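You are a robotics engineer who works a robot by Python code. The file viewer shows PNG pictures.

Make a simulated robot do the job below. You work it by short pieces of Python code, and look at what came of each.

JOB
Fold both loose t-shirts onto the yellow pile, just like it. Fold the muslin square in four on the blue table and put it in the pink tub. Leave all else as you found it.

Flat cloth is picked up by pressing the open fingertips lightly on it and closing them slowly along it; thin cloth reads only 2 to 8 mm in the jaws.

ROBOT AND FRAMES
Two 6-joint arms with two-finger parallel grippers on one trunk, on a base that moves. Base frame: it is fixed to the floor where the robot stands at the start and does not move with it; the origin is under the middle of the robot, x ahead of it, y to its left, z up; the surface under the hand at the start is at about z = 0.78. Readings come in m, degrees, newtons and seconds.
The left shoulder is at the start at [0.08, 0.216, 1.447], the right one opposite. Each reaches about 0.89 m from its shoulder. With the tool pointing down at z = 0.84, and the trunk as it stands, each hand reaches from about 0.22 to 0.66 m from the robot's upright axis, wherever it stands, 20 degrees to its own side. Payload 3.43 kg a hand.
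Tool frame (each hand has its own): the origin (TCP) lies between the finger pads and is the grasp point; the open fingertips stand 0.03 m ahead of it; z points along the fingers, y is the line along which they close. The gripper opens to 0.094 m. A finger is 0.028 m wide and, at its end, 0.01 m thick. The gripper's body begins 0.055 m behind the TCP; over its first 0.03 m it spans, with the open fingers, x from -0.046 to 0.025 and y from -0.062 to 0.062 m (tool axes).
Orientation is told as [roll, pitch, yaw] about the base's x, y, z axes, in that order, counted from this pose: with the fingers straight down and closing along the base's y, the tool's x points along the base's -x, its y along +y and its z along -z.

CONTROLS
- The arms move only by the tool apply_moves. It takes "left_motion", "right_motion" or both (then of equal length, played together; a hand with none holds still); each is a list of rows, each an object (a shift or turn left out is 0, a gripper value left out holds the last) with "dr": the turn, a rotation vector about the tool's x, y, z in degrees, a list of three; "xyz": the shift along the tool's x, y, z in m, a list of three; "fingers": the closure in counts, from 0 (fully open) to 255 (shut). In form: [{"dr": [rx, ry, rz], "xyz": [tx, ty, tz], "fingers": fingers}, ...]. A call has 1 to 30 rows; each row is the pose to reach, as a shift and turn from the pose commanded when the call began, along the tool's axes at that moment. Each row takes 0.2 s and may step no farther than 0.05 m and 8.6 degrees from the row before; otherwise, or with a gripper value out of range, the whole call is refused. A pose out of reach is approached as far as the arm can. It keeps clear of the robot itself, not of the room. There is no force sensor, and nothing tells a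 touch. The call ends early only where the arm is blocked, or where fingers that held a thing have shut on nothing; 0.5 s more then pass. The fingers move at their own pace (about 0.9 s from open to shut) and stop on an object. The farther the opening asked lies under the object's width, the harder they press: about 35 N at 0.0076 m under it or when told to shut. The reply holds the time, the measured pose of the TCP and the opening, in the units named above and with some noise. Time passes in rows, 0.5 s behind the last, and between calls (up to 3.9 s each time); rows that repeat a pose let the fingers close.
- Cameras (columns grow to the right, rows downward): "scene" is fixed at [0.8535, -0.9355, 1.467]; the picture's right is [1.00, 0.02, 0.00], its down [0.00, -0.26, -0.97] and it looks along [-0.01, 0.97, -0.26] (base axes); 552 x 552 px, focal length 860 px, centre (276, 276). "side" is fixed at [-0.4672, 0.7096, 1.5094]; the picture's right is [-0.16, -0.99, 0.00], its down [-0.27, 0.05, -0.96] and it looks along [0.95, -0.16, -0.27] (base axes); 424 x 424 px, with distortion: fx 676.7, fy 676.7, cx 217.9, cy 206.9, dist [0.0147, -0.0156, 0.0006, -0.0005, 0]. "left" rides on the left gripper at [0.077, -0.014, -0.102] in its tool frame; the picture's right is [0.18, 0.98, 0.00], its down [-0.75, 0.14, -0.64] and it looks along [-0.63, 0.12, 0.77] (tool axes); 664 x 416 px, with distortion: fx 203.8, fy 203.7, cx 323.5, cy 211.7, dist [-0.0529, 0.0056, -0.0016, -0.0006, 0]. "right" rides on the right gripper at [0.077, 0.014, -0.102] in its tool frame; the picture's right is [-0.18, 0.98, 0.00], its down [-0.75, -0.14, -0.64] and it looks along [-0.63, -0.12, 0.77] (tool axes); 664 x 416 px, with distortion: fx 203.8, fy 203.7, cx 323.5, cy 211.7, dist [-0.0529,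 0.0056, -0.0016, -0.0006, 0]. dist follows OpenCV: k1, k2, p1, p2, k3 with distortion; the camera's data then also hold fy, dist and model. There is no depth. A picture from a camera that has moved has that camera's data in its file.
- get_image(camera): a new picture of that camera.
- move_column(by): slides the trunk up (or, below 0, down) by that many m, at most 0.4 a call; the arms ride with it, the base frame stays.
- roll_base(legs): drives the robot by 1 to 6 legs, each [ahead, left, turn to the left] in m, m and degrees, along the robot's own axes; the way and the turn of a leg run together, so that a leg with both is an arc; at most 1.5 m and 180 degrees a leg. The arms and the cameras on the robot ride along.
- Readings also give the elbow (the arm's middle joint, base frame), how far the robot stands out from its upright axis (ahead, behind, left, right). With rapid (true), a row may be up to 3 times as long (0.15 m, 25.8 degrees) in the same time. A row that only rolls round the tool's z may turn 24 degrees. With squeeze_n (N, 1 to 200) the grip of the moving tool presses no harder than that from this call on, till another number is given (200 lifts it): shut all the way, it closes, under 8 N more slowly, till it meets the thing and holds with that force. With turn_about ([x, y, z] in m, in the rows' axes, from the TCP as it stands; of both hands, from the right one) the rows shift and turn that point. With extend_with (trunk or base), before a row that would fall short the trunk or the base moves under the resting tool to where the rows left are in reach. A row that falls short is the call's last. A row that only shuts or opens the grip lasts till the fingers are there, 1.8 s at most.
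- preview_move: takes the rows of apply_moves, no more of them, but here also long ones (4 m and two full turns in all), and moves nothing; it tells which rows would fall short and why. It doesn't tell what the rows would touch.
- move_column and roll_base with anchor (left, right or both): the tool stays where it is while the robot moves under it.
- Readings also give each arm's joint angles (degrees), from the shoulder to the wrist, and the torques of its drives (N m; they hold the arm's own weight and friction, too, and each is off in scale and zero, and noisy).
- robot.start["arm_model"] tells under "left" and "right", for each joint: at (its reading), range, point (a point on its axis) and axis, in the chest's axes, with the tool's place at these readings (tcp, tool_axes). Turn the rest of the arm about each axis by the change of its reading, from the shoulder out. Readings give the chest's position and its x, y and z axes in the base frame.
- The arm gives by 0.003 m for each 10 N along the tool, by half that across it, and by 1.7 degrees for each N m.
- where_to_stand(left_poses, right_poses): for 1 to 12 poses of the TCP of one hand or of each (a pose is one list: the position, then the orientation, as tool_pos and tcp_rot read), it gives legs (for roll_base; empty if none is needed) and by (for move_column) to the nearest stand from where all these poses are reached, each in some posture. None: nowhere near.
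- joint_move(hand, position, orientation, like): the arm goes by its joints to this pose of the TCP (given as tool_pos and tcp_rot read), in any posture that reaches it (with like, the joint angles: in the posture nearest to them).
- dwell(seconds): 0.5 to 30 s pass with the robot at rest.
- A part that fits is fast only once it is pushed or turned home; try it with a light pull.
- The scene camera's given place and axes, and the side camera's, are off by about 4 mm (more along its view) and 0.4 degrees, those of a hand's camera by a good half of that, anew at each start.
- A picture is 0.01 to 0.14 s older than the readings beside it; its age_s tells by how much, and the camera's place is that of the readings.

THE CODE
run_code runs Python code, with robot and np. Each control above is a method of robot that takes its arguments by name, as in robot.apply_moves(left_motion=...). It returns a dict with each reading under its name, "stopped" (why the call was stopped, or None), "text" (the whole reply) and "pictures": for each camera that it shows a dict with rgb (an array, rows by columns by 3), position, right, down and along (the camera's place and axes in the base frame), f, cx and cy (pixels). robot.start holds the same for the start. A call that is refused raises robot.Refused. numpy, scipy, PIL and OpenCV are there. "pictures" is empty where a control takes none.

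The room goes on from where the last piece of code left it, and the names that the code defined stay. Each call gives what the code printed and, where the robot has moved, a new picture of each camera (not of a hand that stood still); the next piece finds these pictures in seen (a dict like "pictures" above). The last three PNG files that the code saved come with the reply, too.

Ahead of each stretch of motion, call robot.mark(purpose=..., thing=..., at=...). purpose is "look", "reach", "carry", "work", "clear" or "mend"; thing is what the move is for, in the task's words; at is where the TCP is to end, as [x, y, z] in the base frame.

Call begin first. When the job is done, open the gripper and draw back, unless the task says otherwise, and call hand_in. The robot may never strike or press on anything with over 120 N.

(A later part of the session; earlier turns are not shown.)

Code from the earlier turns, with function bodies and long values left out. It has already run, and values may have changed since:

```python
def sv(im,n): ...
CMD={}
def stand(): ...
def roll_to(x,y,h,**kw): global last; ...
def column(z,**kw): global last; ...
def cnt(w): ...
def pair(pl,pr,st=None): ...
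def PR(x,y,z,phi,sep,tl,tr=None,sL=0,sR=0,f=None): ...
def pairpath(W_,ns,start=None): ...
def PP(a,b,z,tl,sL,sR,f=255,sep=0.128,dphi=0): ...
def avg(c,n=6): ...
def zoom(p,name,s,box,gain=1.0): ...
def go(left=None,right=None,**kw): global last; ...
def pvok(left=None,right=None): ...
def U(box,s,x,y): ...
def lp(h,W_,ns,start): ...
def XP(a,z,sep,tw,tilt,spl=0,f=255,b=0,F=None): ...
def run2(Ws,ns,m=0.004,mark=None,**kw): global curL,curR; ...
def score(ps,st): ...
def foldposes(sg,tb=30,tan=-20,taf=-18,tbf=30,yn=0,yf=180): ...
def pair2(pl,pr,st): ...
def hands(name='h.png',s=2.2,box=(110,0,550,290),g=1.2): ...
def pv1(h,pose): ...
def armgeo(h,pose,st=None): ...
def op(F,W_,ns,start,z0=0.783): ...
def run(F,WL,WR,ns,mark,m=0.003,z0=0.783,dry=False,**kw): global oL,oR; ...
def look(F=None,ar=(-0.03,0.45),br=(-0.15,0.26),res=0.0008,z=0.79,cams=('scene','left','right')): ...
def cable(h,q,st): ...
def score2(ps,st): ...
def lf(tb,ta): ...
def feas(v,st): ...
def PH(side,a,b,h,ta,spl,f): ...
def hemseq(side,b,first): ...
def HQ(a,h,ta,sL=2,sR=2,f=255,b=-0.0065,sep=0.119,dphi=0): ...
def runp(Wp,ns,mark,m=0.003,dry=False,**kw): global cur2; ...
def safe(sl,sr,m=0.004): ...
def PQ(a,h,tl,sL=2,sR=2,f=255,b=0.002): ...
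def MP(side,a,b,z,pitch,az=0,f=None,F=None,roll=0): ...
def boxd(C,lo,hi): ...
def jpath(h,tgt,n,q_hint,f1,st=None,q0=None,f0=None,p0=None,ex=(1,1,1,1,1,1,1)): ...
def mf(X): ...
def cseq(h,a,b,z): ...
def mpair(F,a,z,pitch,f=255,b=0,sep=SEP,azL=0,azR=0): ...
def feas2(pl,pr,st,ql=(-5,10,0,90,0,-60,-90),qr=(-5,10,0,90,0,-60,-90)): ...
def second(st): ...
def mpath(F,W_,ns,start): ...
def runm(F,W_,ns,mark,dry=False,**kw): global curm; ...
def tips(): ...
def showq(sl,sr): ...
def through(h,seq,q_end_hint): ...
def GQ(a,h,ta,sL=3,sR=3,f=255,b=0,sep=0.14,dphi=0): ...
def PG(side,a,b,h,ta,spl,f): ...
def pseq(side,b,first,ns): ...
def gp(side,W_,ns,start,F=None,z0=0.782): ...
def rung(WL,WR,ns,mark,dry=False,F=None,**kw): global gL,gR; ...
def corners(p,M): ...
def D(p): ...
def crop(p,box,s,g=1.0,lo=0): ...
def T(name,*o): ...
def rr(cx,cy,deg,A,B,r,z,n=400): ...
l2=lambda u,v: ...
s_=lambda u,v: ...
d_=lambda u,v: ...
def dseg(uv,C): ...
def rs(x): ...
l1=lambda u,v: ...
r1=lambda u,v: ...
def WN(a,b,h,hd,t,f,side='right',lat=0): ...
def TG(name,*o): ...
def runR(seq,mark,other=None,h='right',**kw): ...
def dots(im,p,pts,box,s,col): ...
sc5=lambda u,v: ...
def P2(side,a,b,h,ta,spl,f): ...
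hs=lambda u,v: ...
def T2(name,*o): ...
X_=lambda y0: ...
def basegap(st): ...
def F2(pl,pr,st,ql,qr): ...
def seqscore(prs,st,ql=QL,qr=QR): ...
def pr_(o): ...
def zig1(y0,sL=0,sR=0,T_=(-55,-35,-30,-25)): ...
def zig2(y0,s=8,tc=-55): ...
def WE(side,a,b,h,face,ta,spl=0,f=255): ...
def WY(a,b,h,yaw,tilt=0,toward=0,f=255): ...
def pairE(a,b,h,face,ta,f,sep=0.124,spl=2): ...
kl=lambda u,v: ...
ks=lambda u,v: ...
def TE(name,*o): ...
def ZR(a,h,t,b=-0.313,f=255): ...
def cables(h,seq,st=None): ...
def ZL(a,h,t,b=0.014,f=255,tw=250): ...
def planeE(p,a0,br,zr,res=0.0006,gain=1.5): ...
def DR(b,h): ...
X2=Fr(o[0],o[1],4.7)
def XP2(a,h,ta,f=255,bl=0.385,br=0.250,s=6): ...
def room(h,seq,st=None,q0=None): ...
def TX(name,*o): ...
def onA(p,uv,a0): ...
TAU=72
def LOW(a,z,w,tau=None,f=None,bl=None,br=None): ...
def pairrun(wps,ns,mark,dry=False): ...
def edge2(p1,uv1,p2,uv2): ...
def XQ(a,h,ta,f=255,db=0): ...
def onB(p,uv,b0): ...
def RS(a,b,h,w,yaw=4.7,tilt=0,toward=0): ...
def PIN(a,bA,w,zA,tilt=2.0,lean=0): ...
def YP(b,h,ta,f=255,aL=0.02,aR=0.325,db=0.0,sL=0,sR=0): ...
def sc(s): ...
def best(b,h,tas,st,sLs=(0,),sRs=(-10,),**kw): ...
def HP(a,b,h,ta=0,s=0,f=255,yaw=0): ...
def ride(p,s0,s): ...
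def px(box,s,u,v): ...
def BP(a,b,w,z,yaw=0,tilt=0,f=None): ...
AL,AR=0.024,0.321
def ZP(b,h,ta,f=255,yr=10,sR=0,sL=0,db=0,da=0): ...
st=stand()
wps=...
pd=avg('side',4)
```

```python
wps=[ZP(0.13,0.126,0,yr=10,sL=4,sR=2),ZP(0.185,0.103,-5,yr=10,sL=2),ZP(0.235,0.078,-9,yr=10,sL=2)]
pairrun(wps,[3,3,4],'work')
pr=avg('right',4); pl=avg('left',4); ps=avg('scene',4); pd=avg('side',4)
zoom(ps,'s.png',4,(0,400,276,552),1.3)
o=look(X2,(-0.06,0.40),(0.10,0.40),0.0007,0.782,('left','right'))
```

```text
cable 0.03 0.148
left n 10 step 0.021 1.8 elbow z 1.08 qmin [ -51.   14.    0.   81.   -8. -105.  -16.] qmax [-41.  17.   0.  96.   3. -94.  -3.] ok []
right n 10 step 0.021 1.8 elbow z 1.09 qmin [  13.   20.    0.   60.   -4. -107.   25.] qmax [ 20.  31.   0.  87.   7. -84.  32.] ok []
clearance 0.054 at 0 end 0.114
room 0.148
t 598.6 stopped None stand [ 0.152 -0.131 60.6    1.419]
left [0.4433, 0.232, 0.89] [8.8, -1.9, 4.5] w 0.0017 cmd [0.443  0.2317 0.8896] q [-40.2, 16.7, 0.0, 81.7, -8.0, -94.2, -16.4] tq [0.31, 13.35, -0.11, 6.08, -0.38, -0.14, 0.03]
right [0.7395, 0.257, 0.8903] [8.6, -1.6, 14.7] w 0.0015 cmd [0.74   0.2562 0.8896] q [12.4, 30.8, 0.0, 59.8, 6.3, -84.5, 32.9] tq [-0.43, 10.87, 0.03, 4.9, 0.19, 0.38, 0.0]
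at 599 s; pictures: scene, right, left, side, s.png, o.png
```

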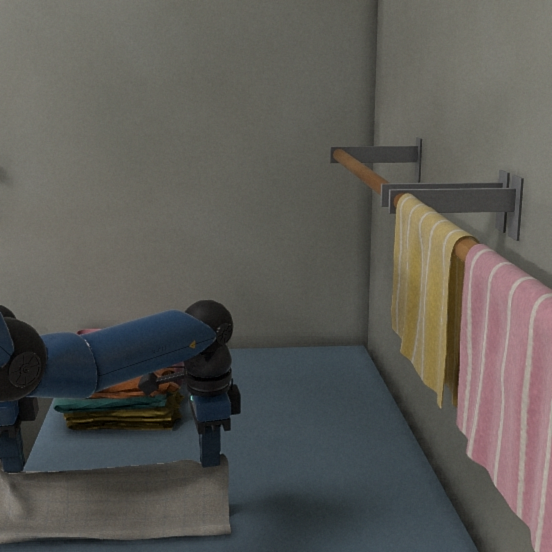

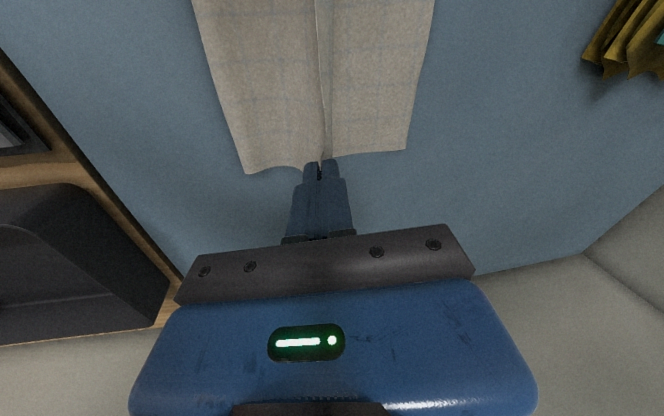

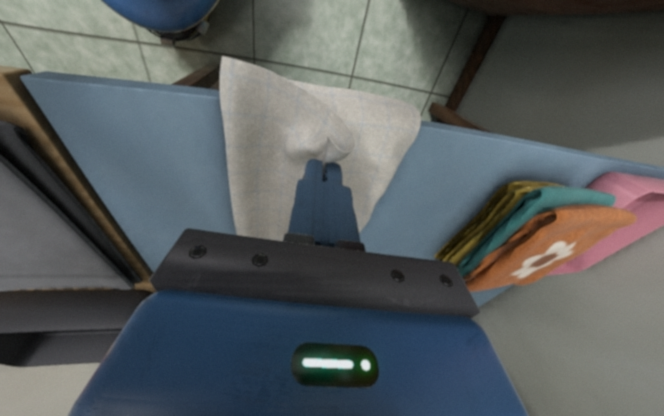

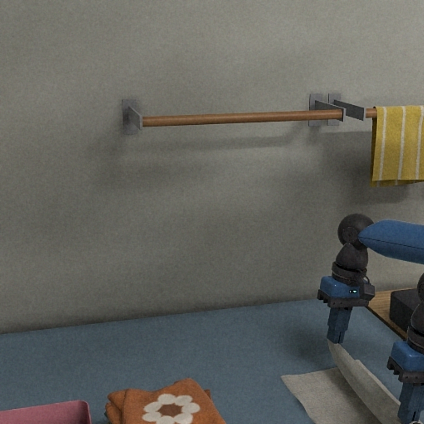

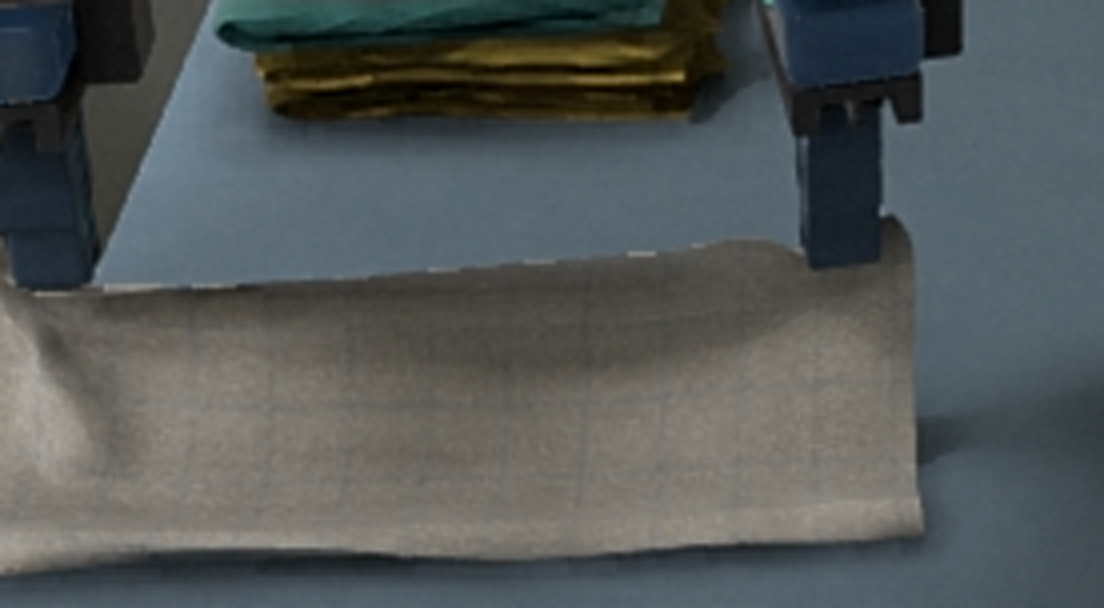

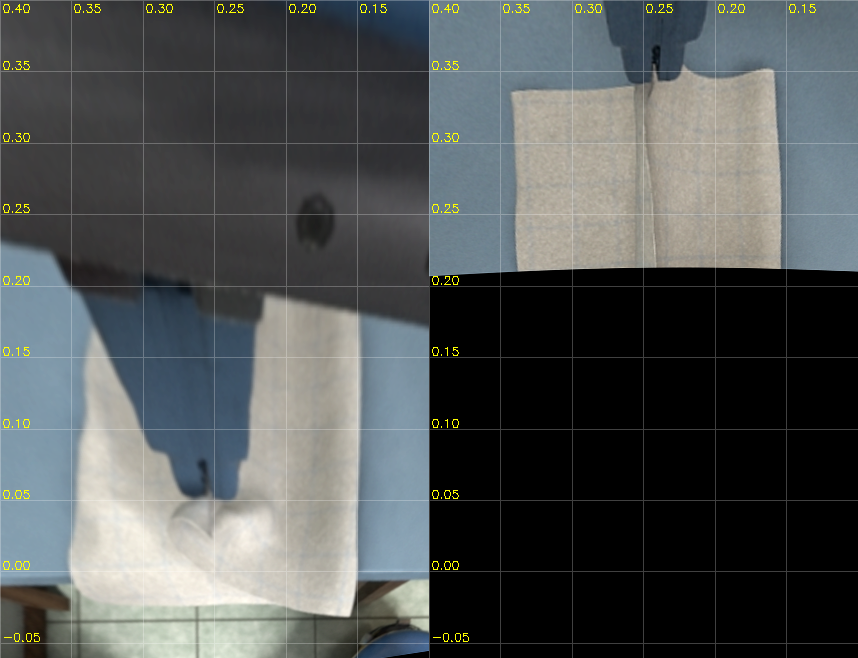

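```python
robot.mark(purpose='work',thing='muslin square',at=ZP(0.30,0.035,-9)[1][0].tolist())
column(1.32,anchor='both')
wps=[(HP(AL,0.272,0.062,-9,2),HP(AR,0.275,0.054,-9,0,255,10)),(HP(AL,0.299,0.036,-8,0),HP(AR,0.305,0.032,-9,0,255,10))]
pairrun(wps,[3,3],'work')
pr=avg('right',6); pl=avg('left',6); ps=avg('scene',4); pd=avg('side',4)
zoom(ps,'s.png',4,(0,400,276,552),1.3)
o=look(X2,(-0.06,0.40),(0.10,0.40),0.0007,0.782,('left','right'))
sv(np.hstack([np.asarray(crop(pl,(220,60,420,230),3.4,1.4)),np.asarray(crop(pr,(220,60,420,230),3.4,1.4))]),'c.png')
```

```text
t 600.8 stopped None stand [ 0.152 -0.131 60.6    1.324]
left [0.4432, 0.2322, 0.8914] [8.8, -1.9, 4.5] w 0.0017 cmd [0.4432 0.2322 0.8914] q [-40.1, 19.4, 0.0, 95.5, -8.5, -110.4, -18.8] tq [0.54, 13.98, -0.07, 5.52, -0.22, -0.05, 0.03]
right [0.7398, 0.2564, 0.8911] [8.5, -1.6, 14.7] w 0.0015 cmd [0.7398 0.2564 0.8911] q [12.4, 31.6, 0.0, 75.8, 6.4, -101.3, 34.7] tq [-1.36, 11.45, -0.26, 3.54, 0.14, 0.59, -0.02]
cable 0.06 0.144
left n 6 step 0.014 0.7 elbow z 1.00 qmin [ -39.   20.    0.   82.   -8. -109.  -24.] qmax [ -34.   23.    0.   93.   -8. -102.  -20.] ok []
right n 6 step 0.017 0.1 elbow z 1.04 qmin [  8.  33.   0.  50.   6. -99.  35.] qmax [ 12.  41.   0.  72.   6. -85.  37.] ok []
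clearance 0.105 at 0 end 0.126
room 0.102
t 602.6 stopped None stand [ 0.152 -0.131 60.6    1.324]
left [0.439, 0.2957, 0.8465] [8.3, 0.2, 4.8] w 0.0017 cmd [0.4387 0.2961 0.8477] q [-33.0, 22.4, 0.0, 82.7, -7.9, -101.9, -24.4] tq [0.36, 14.86, -0.08, 6.06, -0.33, -0.23, -0.01]
right [0.7346, 0.3258, 0.843] [9.1, -1.7, 14.7] w 0.0015 cmd [0.7343 0.3259 0.8436] q [7.6, 41.1, 0.0, 50.3, 6.2, -84.5, 37.6] tq [-0.5, 12.63, 1.03, 4.27, 0.19, 0.56, 0.03]
at 603 s; pictures: scene, right, left, side, s.png, o.png, c.png
```

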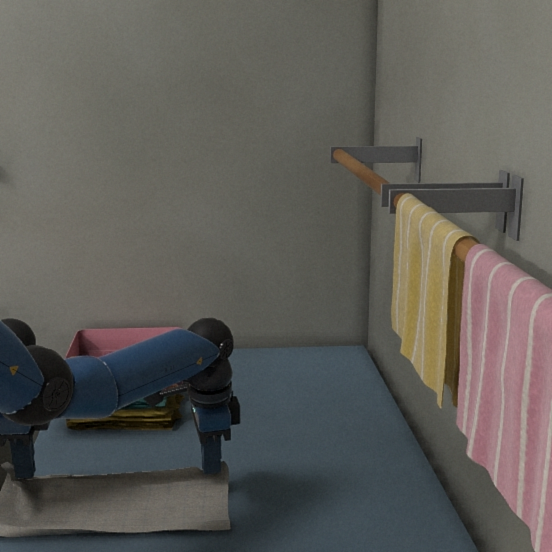

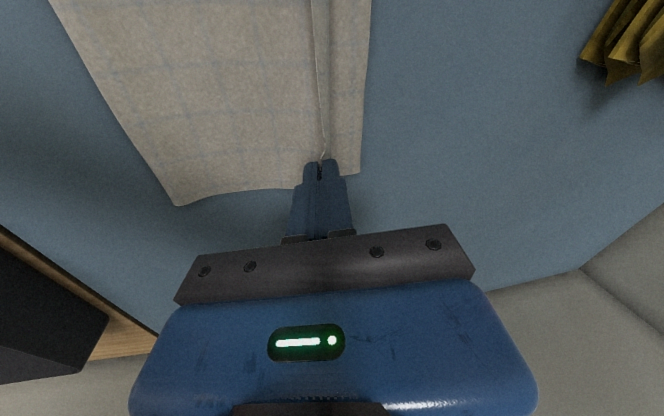

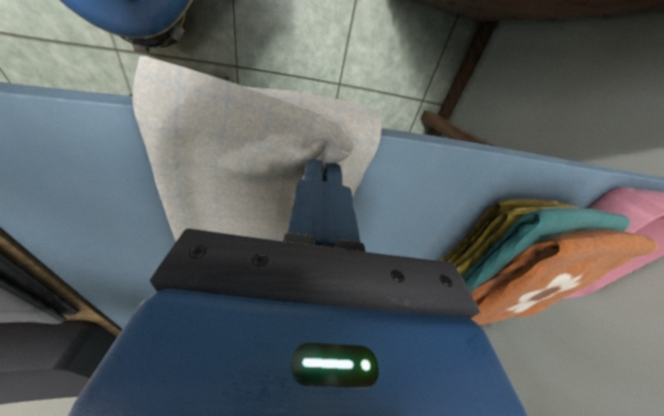

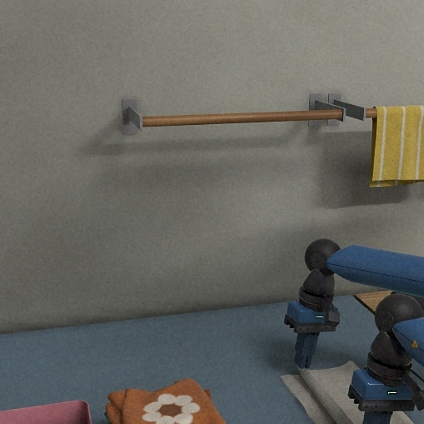

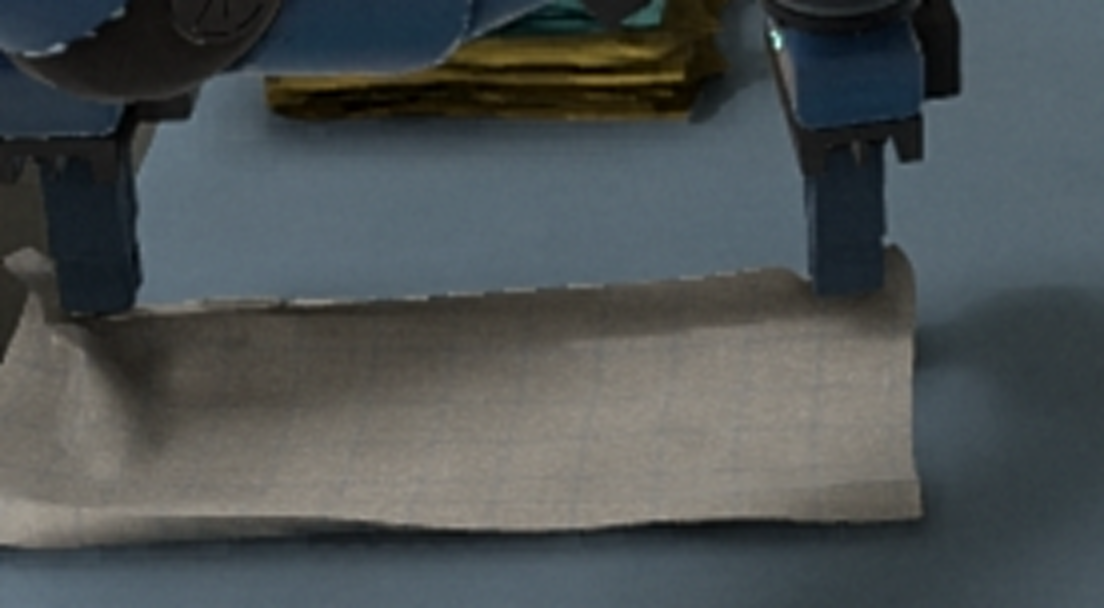

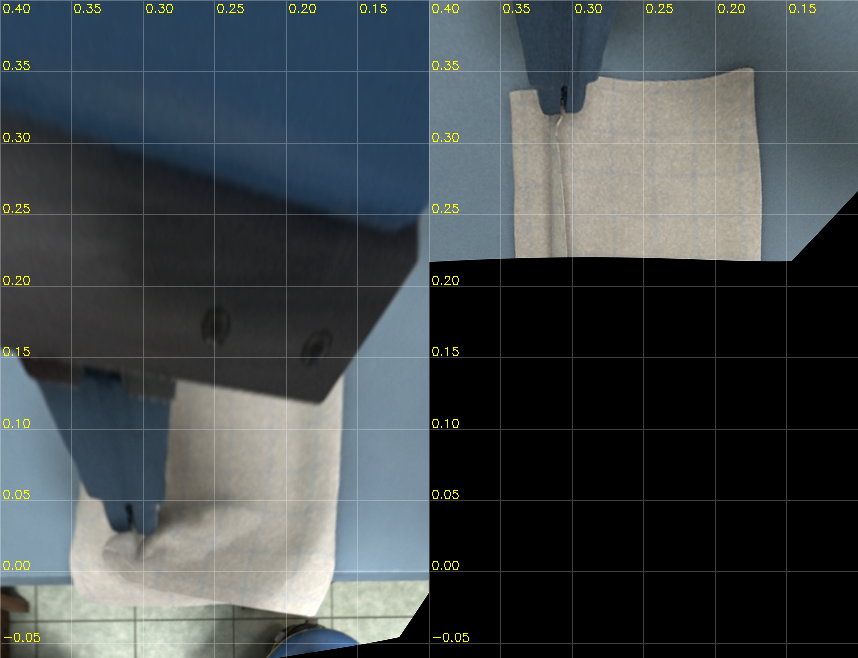

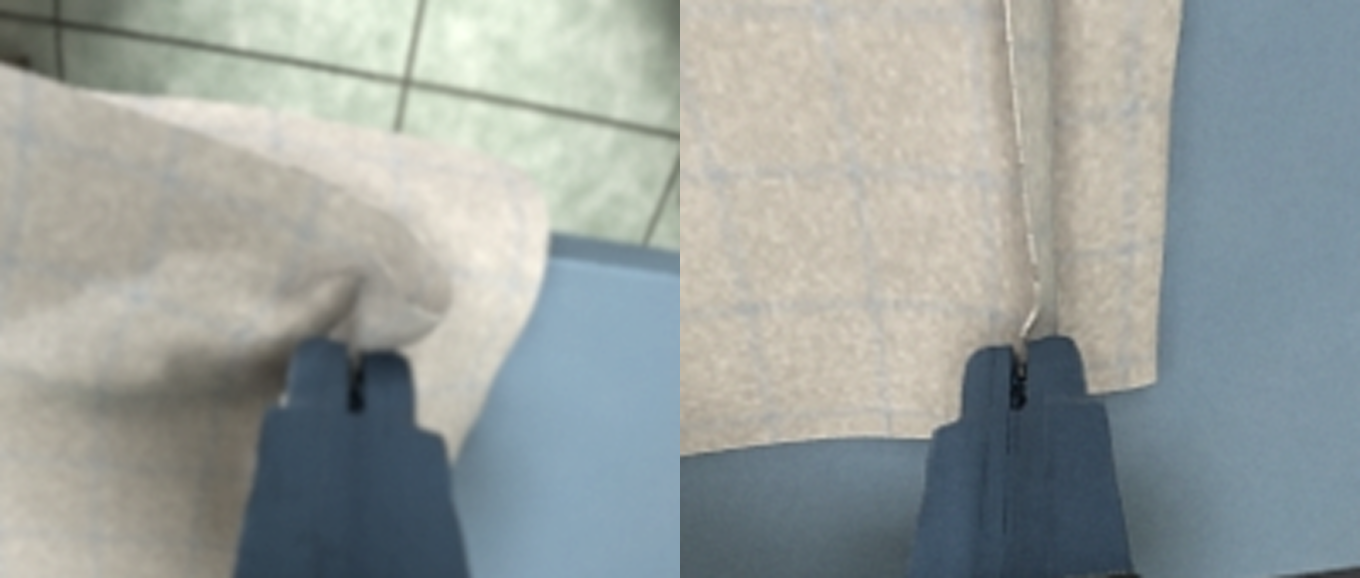

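```python
wps=[(HP(AL-0.002,0.309,0.020,2,0),HP(AR-0.003,0.317,0.019,-8,0,255,10)),(HP(AL-0.004,0.314,0.012,10,0),HP(AR-0.005,0.324,0.012,-7,0,255,10)),(HP(AL-0.004,0.314,0.012,10,0,cnt(0.04)),HP(AR-0.005,0.324,0.012,-7,0,255,10))]
pairrun(wps,[2,2,3],'work')
pr=avg('right',6); pl=avg('left',6); ps=avg('scene',6); pd=avg('side',4)
zoom(ps,'s.png',4,(0,400,276,552),1.3)
sv(np.hstack([np.asarray(crop(pl,(220,60,420,230),3.4,1.4)),np.asarray(crop(pr,(220,60,420,230),3.4,1.4))]),'c.png')
```

```text
cable 0.081 0.143
left n 7 step 0.012 5.0 elbow z 1.01 qmin [ -31.   24.    0.   68.   -3. -102.  -30.] qmax [ -24.   29.    0.   78.    9. -101.  -26.] ok []
right n 7 step 0.010 0.5 elbow z 1.08 qmin [  6.  43.   0.  35.   5. -82.  38.] qmax [  8.  47.   0.  46.   6. -77.  39.] ok []
clearance 0.139 at 3 end 0.139
room 0.081
t 609.6 stopped None stand [ 0.152 -0.131 60.6    1.322]
left [0.4329, 0.3203, 0.8225] [-9.8, 0.1, 4.7] w 0.0397 cmd [0.4328 0.3201 0.8235] q [-23.7, 28.6, 0.0, 68.7, 8.5, -102.4, -30.4] tq [0.49, 17.45, -0.06, 5.8, 0.27, -0.21, -0.02]
right [0.728, 0.3455, 0.8234] [7.1, -1.6, 14.4] w 0.0015 cmd [0.7277 0.3455 0.8238] q [5.5, 46.8, 0.0, 36.5, 4.5, -77.5, 39.6] tq [-0.64, 13.36, 0.49, 3.9, 0.17, 0.5, 0.05]
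at 610 s; pictures: scene, right, left, side, s.png, c.png
```

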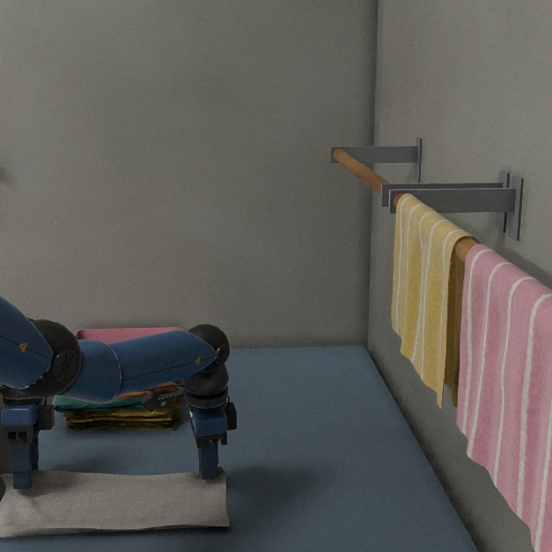

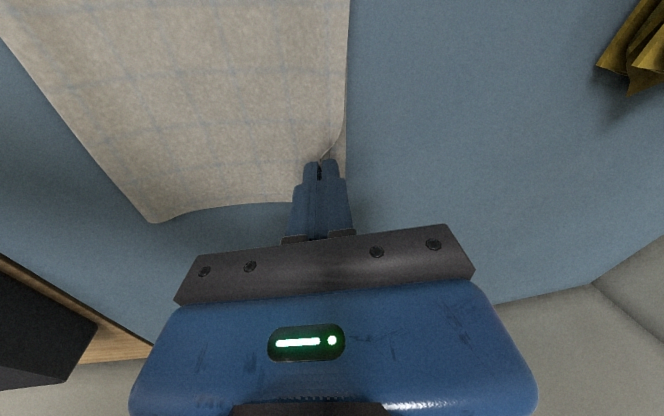

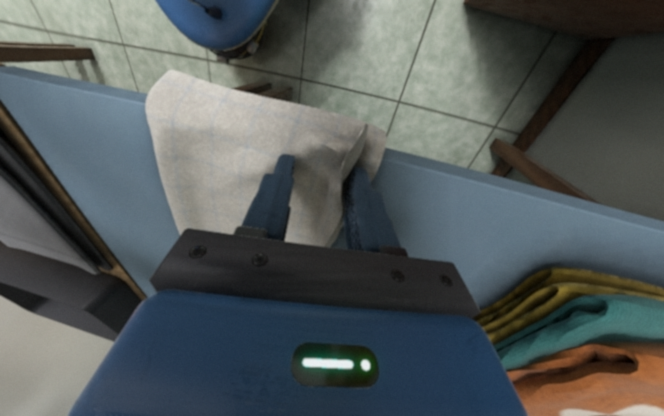

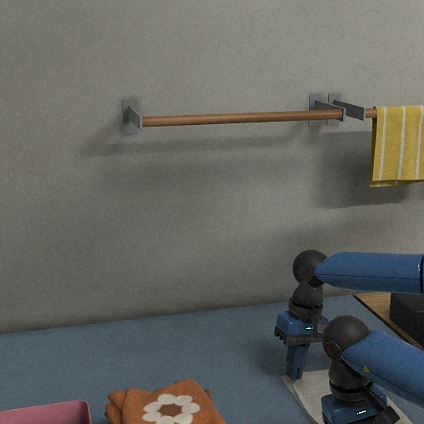

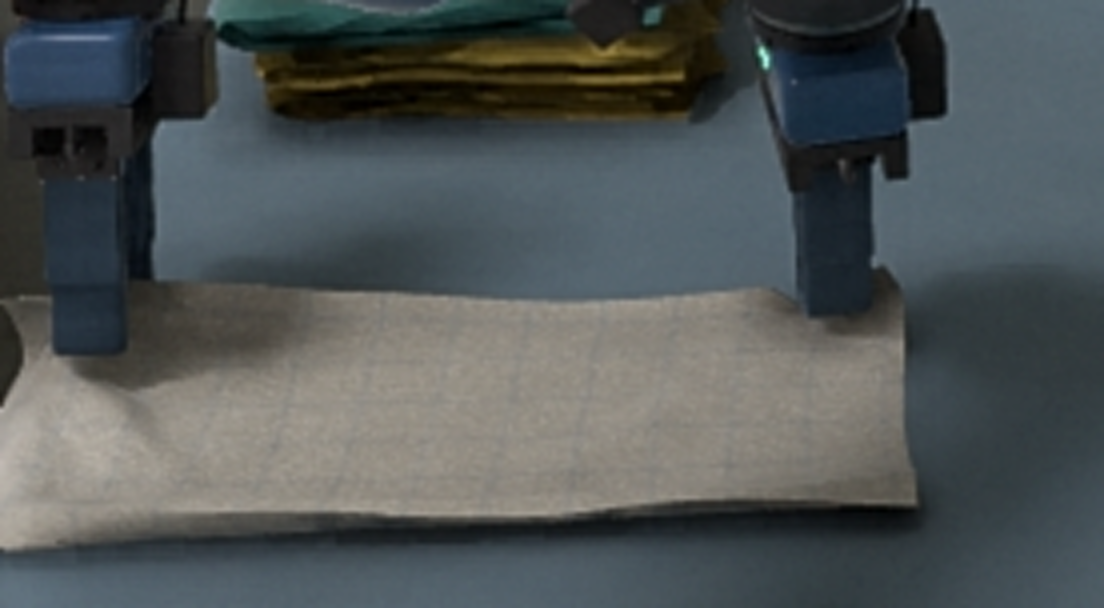

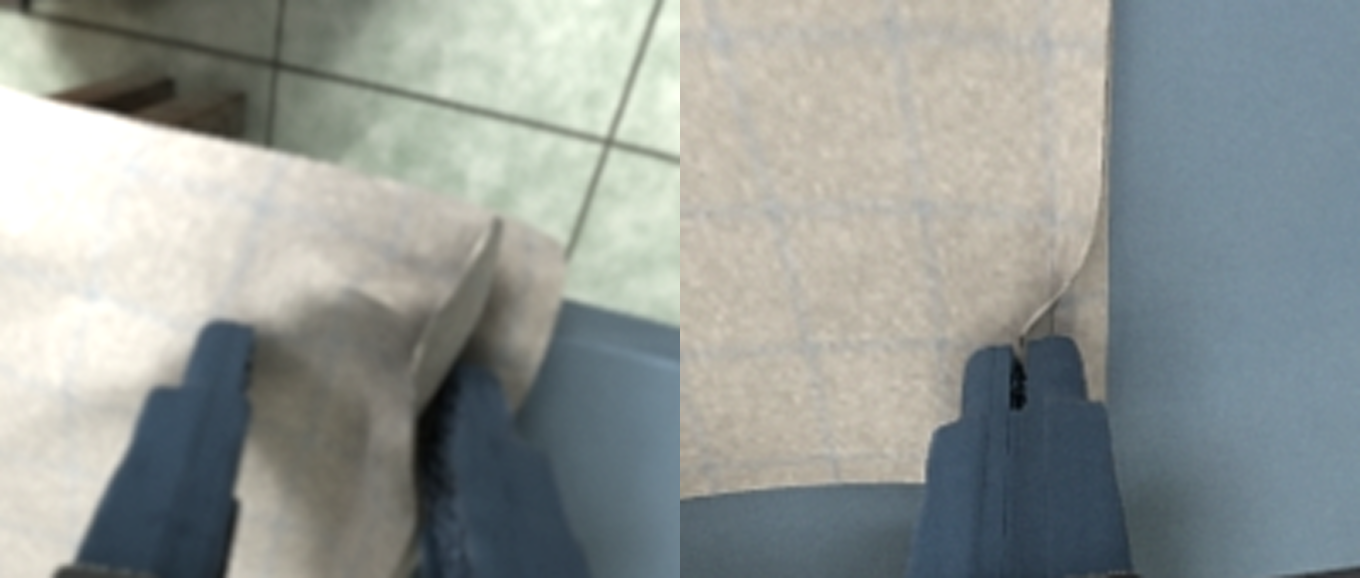

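```python
fl=cnt(0.04); fr=cnt(0.02)
wps=[(HP(AL-0.004,0.325,0.011,6,0,fl),HP(AR-0.005,0.326,0.012,-8,0,fr,10)),
     (HP(AL-0.006,0.355,0.009,0,0,fl),HP(AR-0.002,0.345,0.009,-14,0,fr,8)),
     (HP(AL-0.008,0.388,0.008,-5,0,fl),HP(AR,0.368,0.008,-21,0,fr,6)),
     (HP(AL-0.004,0.385,0.05,-8,0,fl),HP(AR-0.01,0.36,0.05,-21,0,cnt(0.04),8))]
pairrun(wps,[2,3,3,3],'clear')
pr=avg('right',6); pl=avg('left',6); ps=avg('scene',6); pd=avg('side',4)
zoom(ps,'s.png',4,(0,400,276,552),1.3)
o=look(X2,(-0.06,0.40),(0.12,0.42),0.0007,0.783,('scene','left','right'))
sv(np.hstack([np.asarray(crop(pl,(170,40,370,210),3.4,1.4)),np.asarray(crop(pr,(170,40,370,210),3.4,1.4))]),'c.png')
```

```text
cable 0.093 0.143
left n 11 step 0.021 2.0 elbow z 1.02 qmin [ -25.   29.    0.   67.   -7. -101.  -33.] qmax [-23.  30.   0.  75.   7. -94. -30.] ok []
right n 11 step 0.022 2.4 elbow z 1.07 qmin [  6.  41.   0.  32.   5. -78.  38.] qmax [  7.  48.   0.  53.  15. -65.  40.] ok []
clearance 0.135 at 10 end 0.135
room 0.065
t 612.7 stopped None stand [ 0.152 -0.131 60.6    1.322]
left [0.4276, 0.3815, 0.8607] [8.1, 0.1, 4.8] w 0.0397 cmd [0.4277 0.3815 0.8617] q [-24.0, 28.8, 0.0, 75.4, -7.0, -100.0, -33.1] tq [0.39, 17.36, -0.06, 5.8, -0.19, -0.01, 0.01]
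right [0.7211, 0.374, 0.8588] [21.3, -2.7, 11.8] w 0.0403 cmd [0.7203 0.3739 0.86  ] q [6.5, 40.6, 0.0, 52.3, 14.3, -76.8, 40.2] tq [-0.75, 13.53, -0.07, 4.47, 0.41, 0.56, 0.04]
at 613 s; pictures: scene, right, left, side, s.png, o.png, c.png
```

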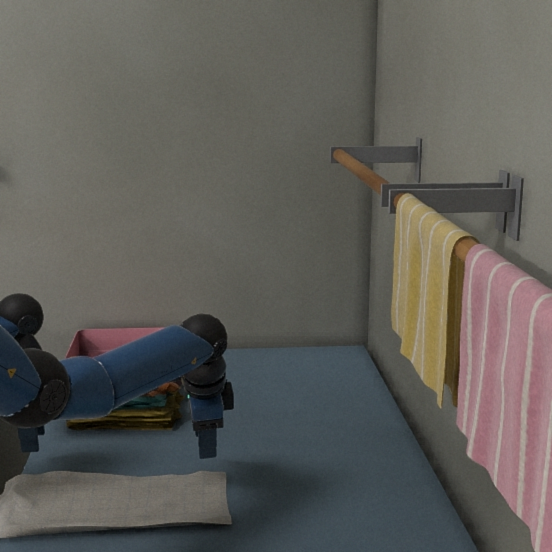

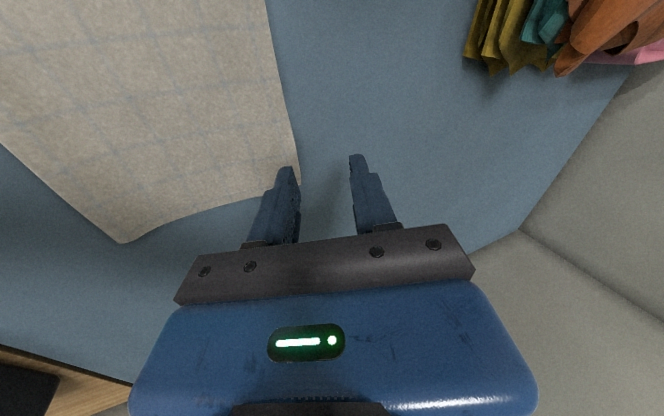

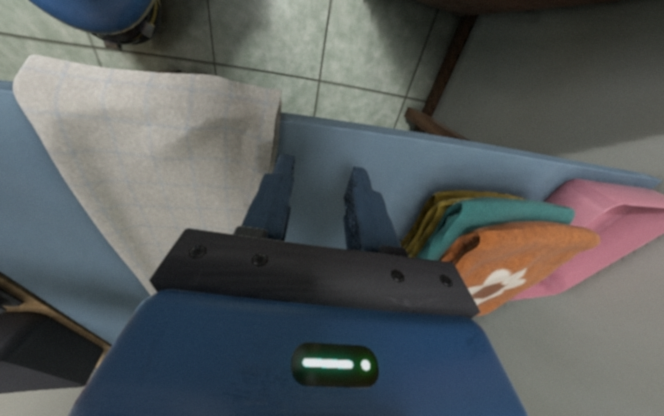

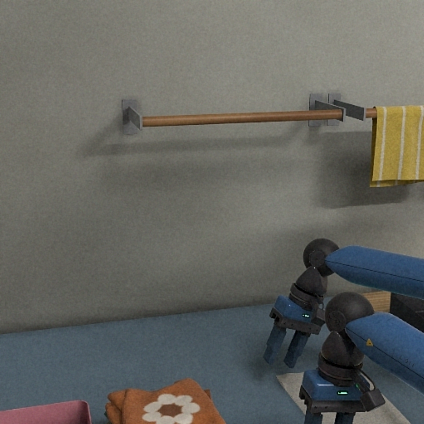

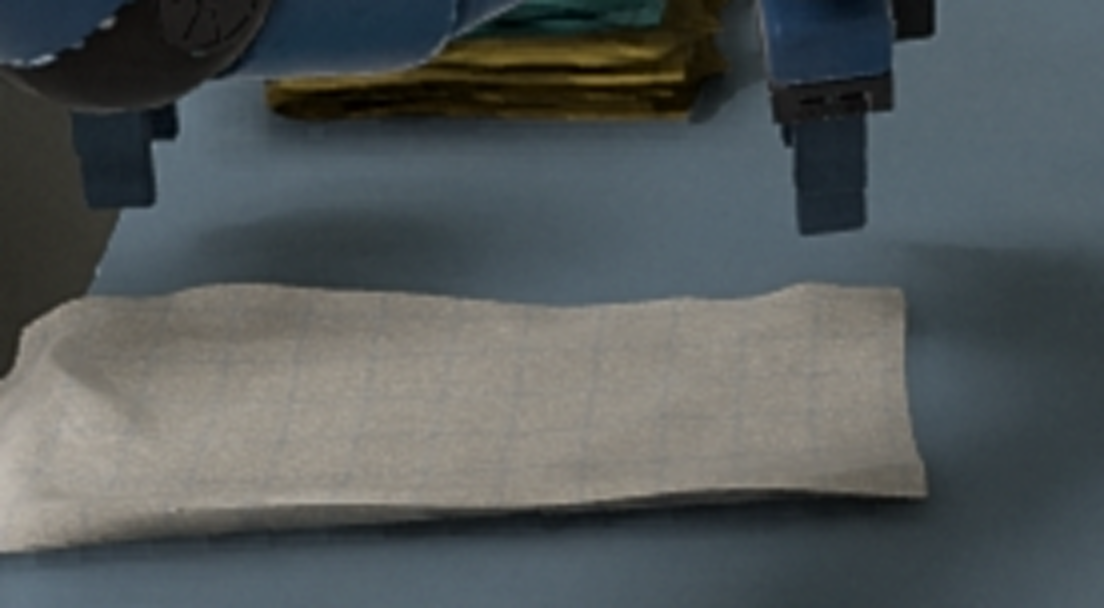

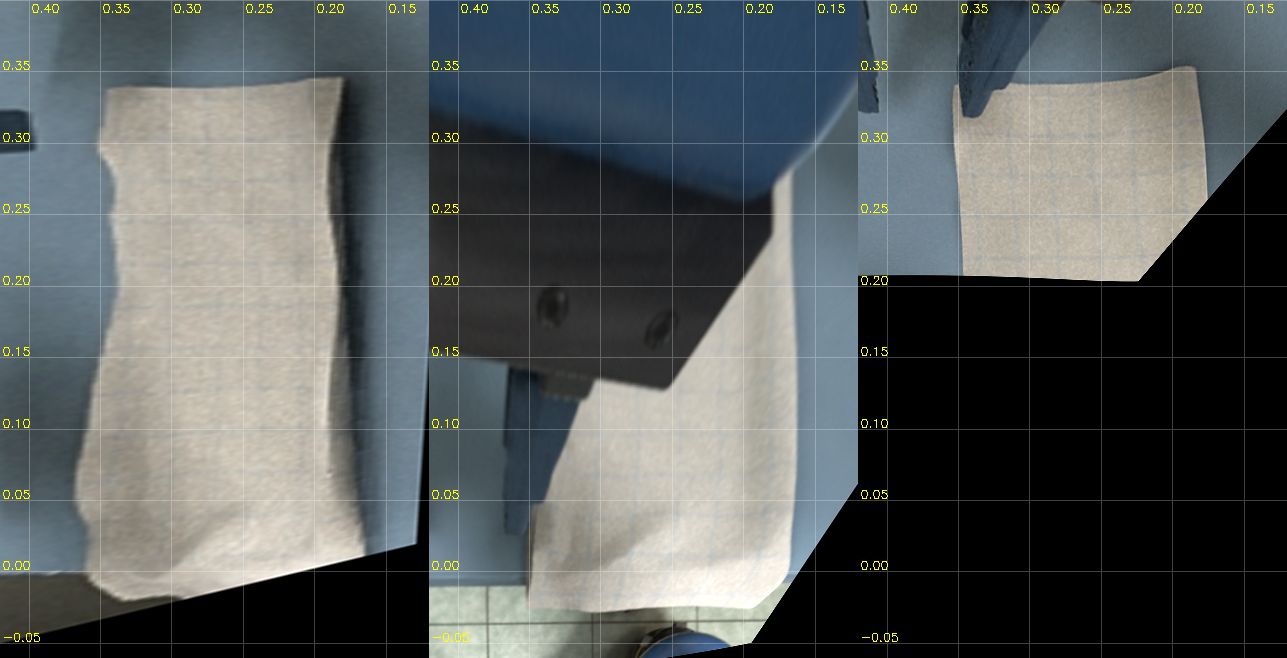

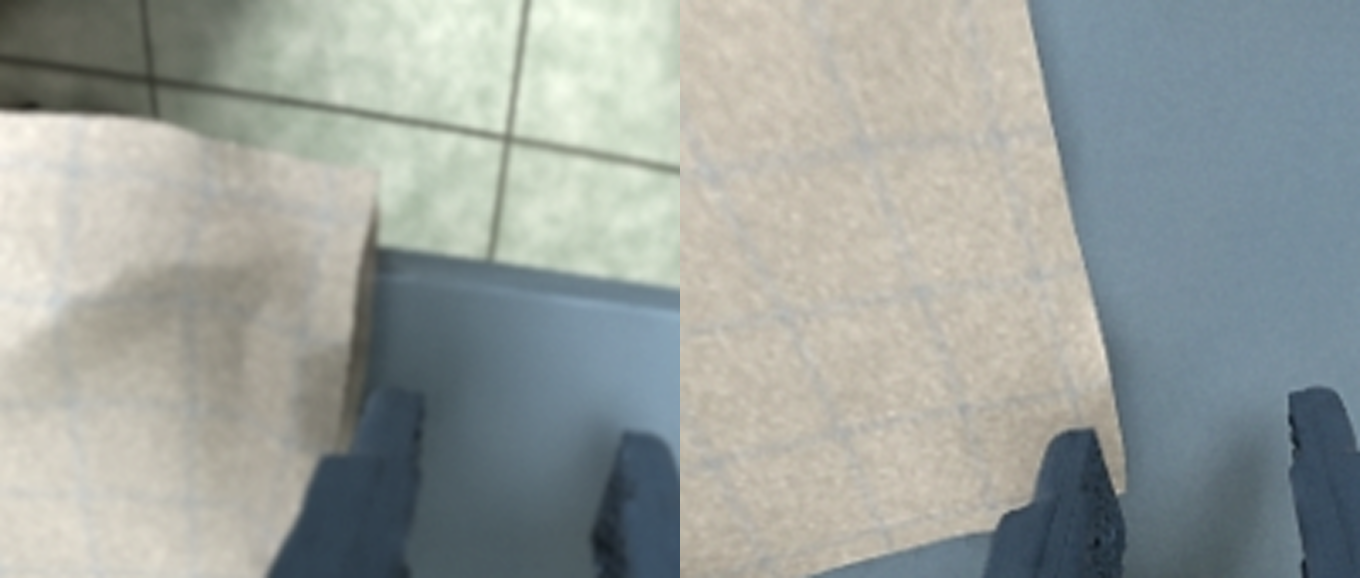

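```python
BL,BR=0.334,0.192
print(TAU)
prs={'pre':LOW(-0.045,0.739,0.072),'in':LOW(0.002,0.743,0.072),'lift':XQ(0.01,0.055,-64),'h1':XQ(0.06,0.20,-56),'hang':XQ(-0.03,0.35,-69),'d1':XQ(0.12,0.25,-52),'d2':XQ(0.215,0.15,-46),'b1':XQ(0.12,0.095,-50),'end':XQ(-0.015,0.008,-66)}
for x,y,hd in [(-0.10,-0.01,24.6),(-0.11,0.02,20),(-0.12,0.06,14),(-0.13,0.09,10),(-0.14,0.04,16),(-0.10,0.08,12)]:
    print((x,y,hd),round(basegap((x,y,hd,1.3)),3))
    for z in (1.15,1.22,1.30):
        print('  ',z,' | '.join(k+' '+feas2(p[0],p[1],(x,y,hd,z),(-35,15,0,90,-10,-95,-100),(0,15,0,90,10,-95,-60)) for k,p in prs.items()))
```

```text
72
(-0.1, -0.01, 24.6) 0.14
   1.15 pre ok  57/ 39/ 85 | in ok  57/ 56/ 65 | lift ok  57/ 59/ 94 | h1 ok  57/ 78/134 | hang ok  57/ 42/117 | d1 ok  57/ 93/138 | d2 ok  57/110/136 | b1 ok  57/ 94/104 | end ok  57/ 49/ 96
   1.22 pre ok  57/ 39/ 85 | in ok  57/ 56/ 65 | lift ok  57/ 59/ 94 | h1 ok  57/ 78/143 | hang ok  57/ 42/140 | d1 ok  57/ 93/148 | d2 ok  57/110/154 | b1 ok  57/ 94/104 | end ok  57/ 49/ 96
   1.3 pre ok  57/ 39/ 85 | in ok  57/ 56/ 65 | lift ok  57/ 59/ 94 | h1 ok  57/ 78/158 | hang ok  57/ 42/167 | d1 ok  57/ 93/165 | d2 ok  57/110/155 | b1 ok  57/ 94/104 | end ok  57/ 49/ 96
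(-0.11, 0.02, 20) 0.111
   1.15 pre ok  57/ 39/ 85 | in ok  57/ 56/ 65 | lift ok  57/ 59/ 94 | h1 ok  57/ 77/126 | hang ok  57/ 42/110 | d1 ok  57/ 91/125 | d2 ok  57/107/130 | b1 ok  57/ 92/104 | end ok  57/ 49/ 96
   1.22 pre ok  57/ 39/ 85 | in ok  57/ 56/ 65 | lift ok  57/ 59/ 94 | h1 ok  57/ 77/133 | hang ok  57/ 42/129 | d1 ok  57/ 91/133 | d2 ok  57/107/137 | b1 ok  57/ 92/104 | end ok  57/ 49/ 96
   1.3 pre ok  57/ 39/ 85 | in ok  57/ 56/ 65 | lift ok  57/ 59/ 94 | h1 ok  57/ 77/146 | hang ok  57/ 42/152 | d1 ok  57/ 91/148 | d2 ok  57/107/155 | b1 ok  57/ 92/104 | end ok  57/ 49/ 96
(-0.12, 0.06, 14) 0.075
   1.15 pre ok  57/ 40/ 85 | in ok  57/ 56/ 65 | lift ok  57/ 59/ 94 | h1 ok  57/ 76/116 | hang e12 58/ 43/104 | d1 ok  57/ 89/110 | d2 ok  57/103/112 | b1 ok  57/ 89/104 | end ok  57/ 50/ 96
   1.22 pre ok  57/ 40/ 85 | in ok  57/ 56/ 65 | lift ok  57/ 59/ 94 | h1 ok  57/ 76/120 | hang e15 58/ 43/113 | d1 ok  57/ 89/114 | d2 ok  57/103/115 | b1 ok  57/ 89/104 | end ok  57/ 50/ 96
   1.3 pre ok  57/ 40/ 85 | in ok  57/ 56/ 65 | lift ok  57/ 59/ 94 | h1 ok  57/ 76/129 | hang ok  57/ 43/129 | d1 ok  57/ 89/125 | d2 ok  57/103/136 | b1 ok  57/ 89/104 | end ok  57/ 50/ 96
(-0.13, 0.09, 10) 0.048
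   1.15 pre ok  57/ 44/ 85 | in ok  57/ 59/ 65 | lift ok  57/ 61/ 94 | h1 ok  57/ 77/104 | hang e21 57/ 47/104 | d1 ok  57/ 88/100 | d2 ok  57/101/ 99 | b1 ok  57/ 89/103 | end ok  57/ 53/ 96
   1.22 pre ok  57/ 44/ 85 | in ok  57/ 59/ 65 | lift ok  57/ 61/ 94 | h1 ok  57/ 77/106 | hang e25 57/ 47/106 | d1 ok  57/ 88/101 | d2 ok  57/101/ 99 | b1 ok  57/ 89/104 | end ok  57/ 53/ 96
   1.3 pre ok  57/ 44/ 85 | in ok  57/ 59/ 65 | lift ok  57/ 61/ 94 | h1 ok  57/ 77/109 | hang e08 57/ 47/110 | d1 ok  57/ 88/109 | d2 ok  57/101/119 | b1 ok  57/ 89/104 | end ok  57/ 53/ 96
(-0.14, 0.04, 16) 0.096
   1.15 pre ok  57/ 47/ 85 | in ok  57/ 62/ 65 | lift ok  57/ 64/ 94 | h1 ok  57/ 80/121 | hang ok  57/ 50/110 | d1 ok  57/ 92/118 | d2 ok  57/105/120 | b1 ok  57/ 93/104 | end ok  57/ 56/ 96
   1.22 pre ok  57/ 47/ 85 | in ok  57/ 62/ 65 | lift ok  57/ 64/ 94 | h1 ok  57/ 80/126 | hang ok  57/ 50/123 | d1 ok  57/ 92/124 | d2 ok  57/105/129 | b1 ok  57/ 93/104 | end ok  57/ 56/ 96
   1.3 pre ok  57/ 47/ 85 | in ok  57/ 62/ 65 | lift ok  57/ 64/ 94 | h1 ok  57/ 80/137 | hang ok  57/ 50/140 | d1 ok  57/ 92/139 | d2 ok  57/105/155 | b1 ok  57/ 93/104 | end ok  57/ 56/ 96
(-0.1, 0.08, 12) 0.056
   1.15 pre ok  57/ 33/ 85 | in ok  57/ 50/ 65 | lift ok  57/ 53/ 94 | h1 ok  57/ 71/108 | hang e43 61/ 36/100 | d1 ok  57/ 85/105 | d2 ok  57/100/104 | b1 ok  57/ 86/104 | end ok  57/ 44/ 96
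   1.22 pre ok  57/ 33/ 85 | in ok  57/ 50/ 65 | lift ok  57/ 53/ 94 | h1 ok  57/ 71/112 | hang e50 61/ 36/104 | d1 ok  57/ 85/105 | d2 ok  57/100/104 | b1 ok  57/ 86/104 | end ok  57/ 44/ 96
   1.3 pre ok  57/ 33/ 85 | in ok  57/ 50/ 65 | lift ok  57/ 53/ 94 | h1 ok  57/ 71/116 | hang e29 59/ 36/116 | d1 ok  57/ 85/113 | d2 ok  57/100/118 | b1 ok  57/ 86/104 | end ok  57/ 44/ 96
at 613 s; pictures: none, as the robot has not moved
```

```python
s0=np.array(stand()); s1=np.array([-0.102,-0.012,24.6,s0[3]])
cl=(CMD['left'][0],CMD['left'][1],0); cr=(CMD['right'][0],CMD['right'][1],0)
for t in np.linspace(0,1,6):
    st=s0+(s1-s0)*t; l=ride(cl,s0,st); r=ride(cr,s0,st)
    print(np.round(st,3),round(basegap(st),3),np.round(l[0],3),np.round(r[0],3),feas2(l,r,tuple(st)))
robot.mark(purpose='reach',thing='muslin square',at=LOW(-0.045,0.739,0.072)[1][0].tolist())
roll_to(-0.102,-0.012,24.6)
f=cnt(0.072)
wps=[XQ(-0.02,0.075,-35,f),XQ(-0.075,0.03,-62,f),LOW(-0.05,0.739,0.072)]
pairrun(wps,[16,5,4],'reach',dry=True)
```

```text
[ 0.152 -0.131 60.6    1.322] 0.055 [0.428 0.382 0.862] [0.72  0.374 0.86 ] ok 134/ 93/106
[ 0.101 -0.107 53.4    1.322] 0.104 [0.439 0.367 0.862] [0.728 0.323 0.86 ] ok 134/ 93/106
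[ 0.05  -0.084 46.2    1.322] 0.157 [0.445 0.345 0.862] [0.727 0.264 0.86 ] ok 134/ 93/106
[-0.    -0.06  39.     1.322] 0.19 [0.445 0.316 0.862] [0.714 0.201 0.86 ] ok 134/ 93/106
[-0.051 -0.036 31.8    1.322] 0.163 [0.437 0.281 0.862] [0.69  0.133 0.86 ] ok 134/ 93/106
[-1.020e-01 -1.200e-02  2.460e+01  1.322e+00] 0.142 [0.422 0.241 0.862] [0.655 0.063 0.86 ] ok 134/ 93/106
t 615.4 stopped None stand [-1.040e-01 -1.300e-02  2.450e+01  1.322e+00]
left [0.4235, 0.2476, 0.8609] [8.0, 0.1, -31.1] w 0.0397 cmd [0.4235 0.2476 0.8609] q [-24.0, 28.8, 0.0, 75.3, -7.0, -100.0, -33.1] tq [0.42, 17.59, -0.04, 6.02, -0.09, -0.03, -0.04]
right [0.6567, 0.0695, 0.86] [21.2, -3.0, -24.1] w 0.0403 cmd [0.6567 0.0695 0.86  ] q [6.4, 40.5, 0.0, 52.7, 14.0, -76.9, 40.3] tq [-0.86, 13.05, -0.1, 4.62, 0.32, 0.65, 0.17]
cable 0.098 0.029
left n 25 step 0.022 5.4 elbow z 0.96 qmin [ -23.  -13.    0.   76.   -7.  -98. -170.] qmax [ -1.  29.   0. 108.  75. -20. -38.] ok []
right n 25 step 0.024 7.9 elbow z 0.96 qmin [-52.  -2.   0.  57. -77. -90. -41.] qmax [  4.  39.   0. 103.  11. -62.  36.] ok []
clearance 0.039 at 11 end 0.057
room 0.068
at 615 s; pictures: scene, right, left, side
```

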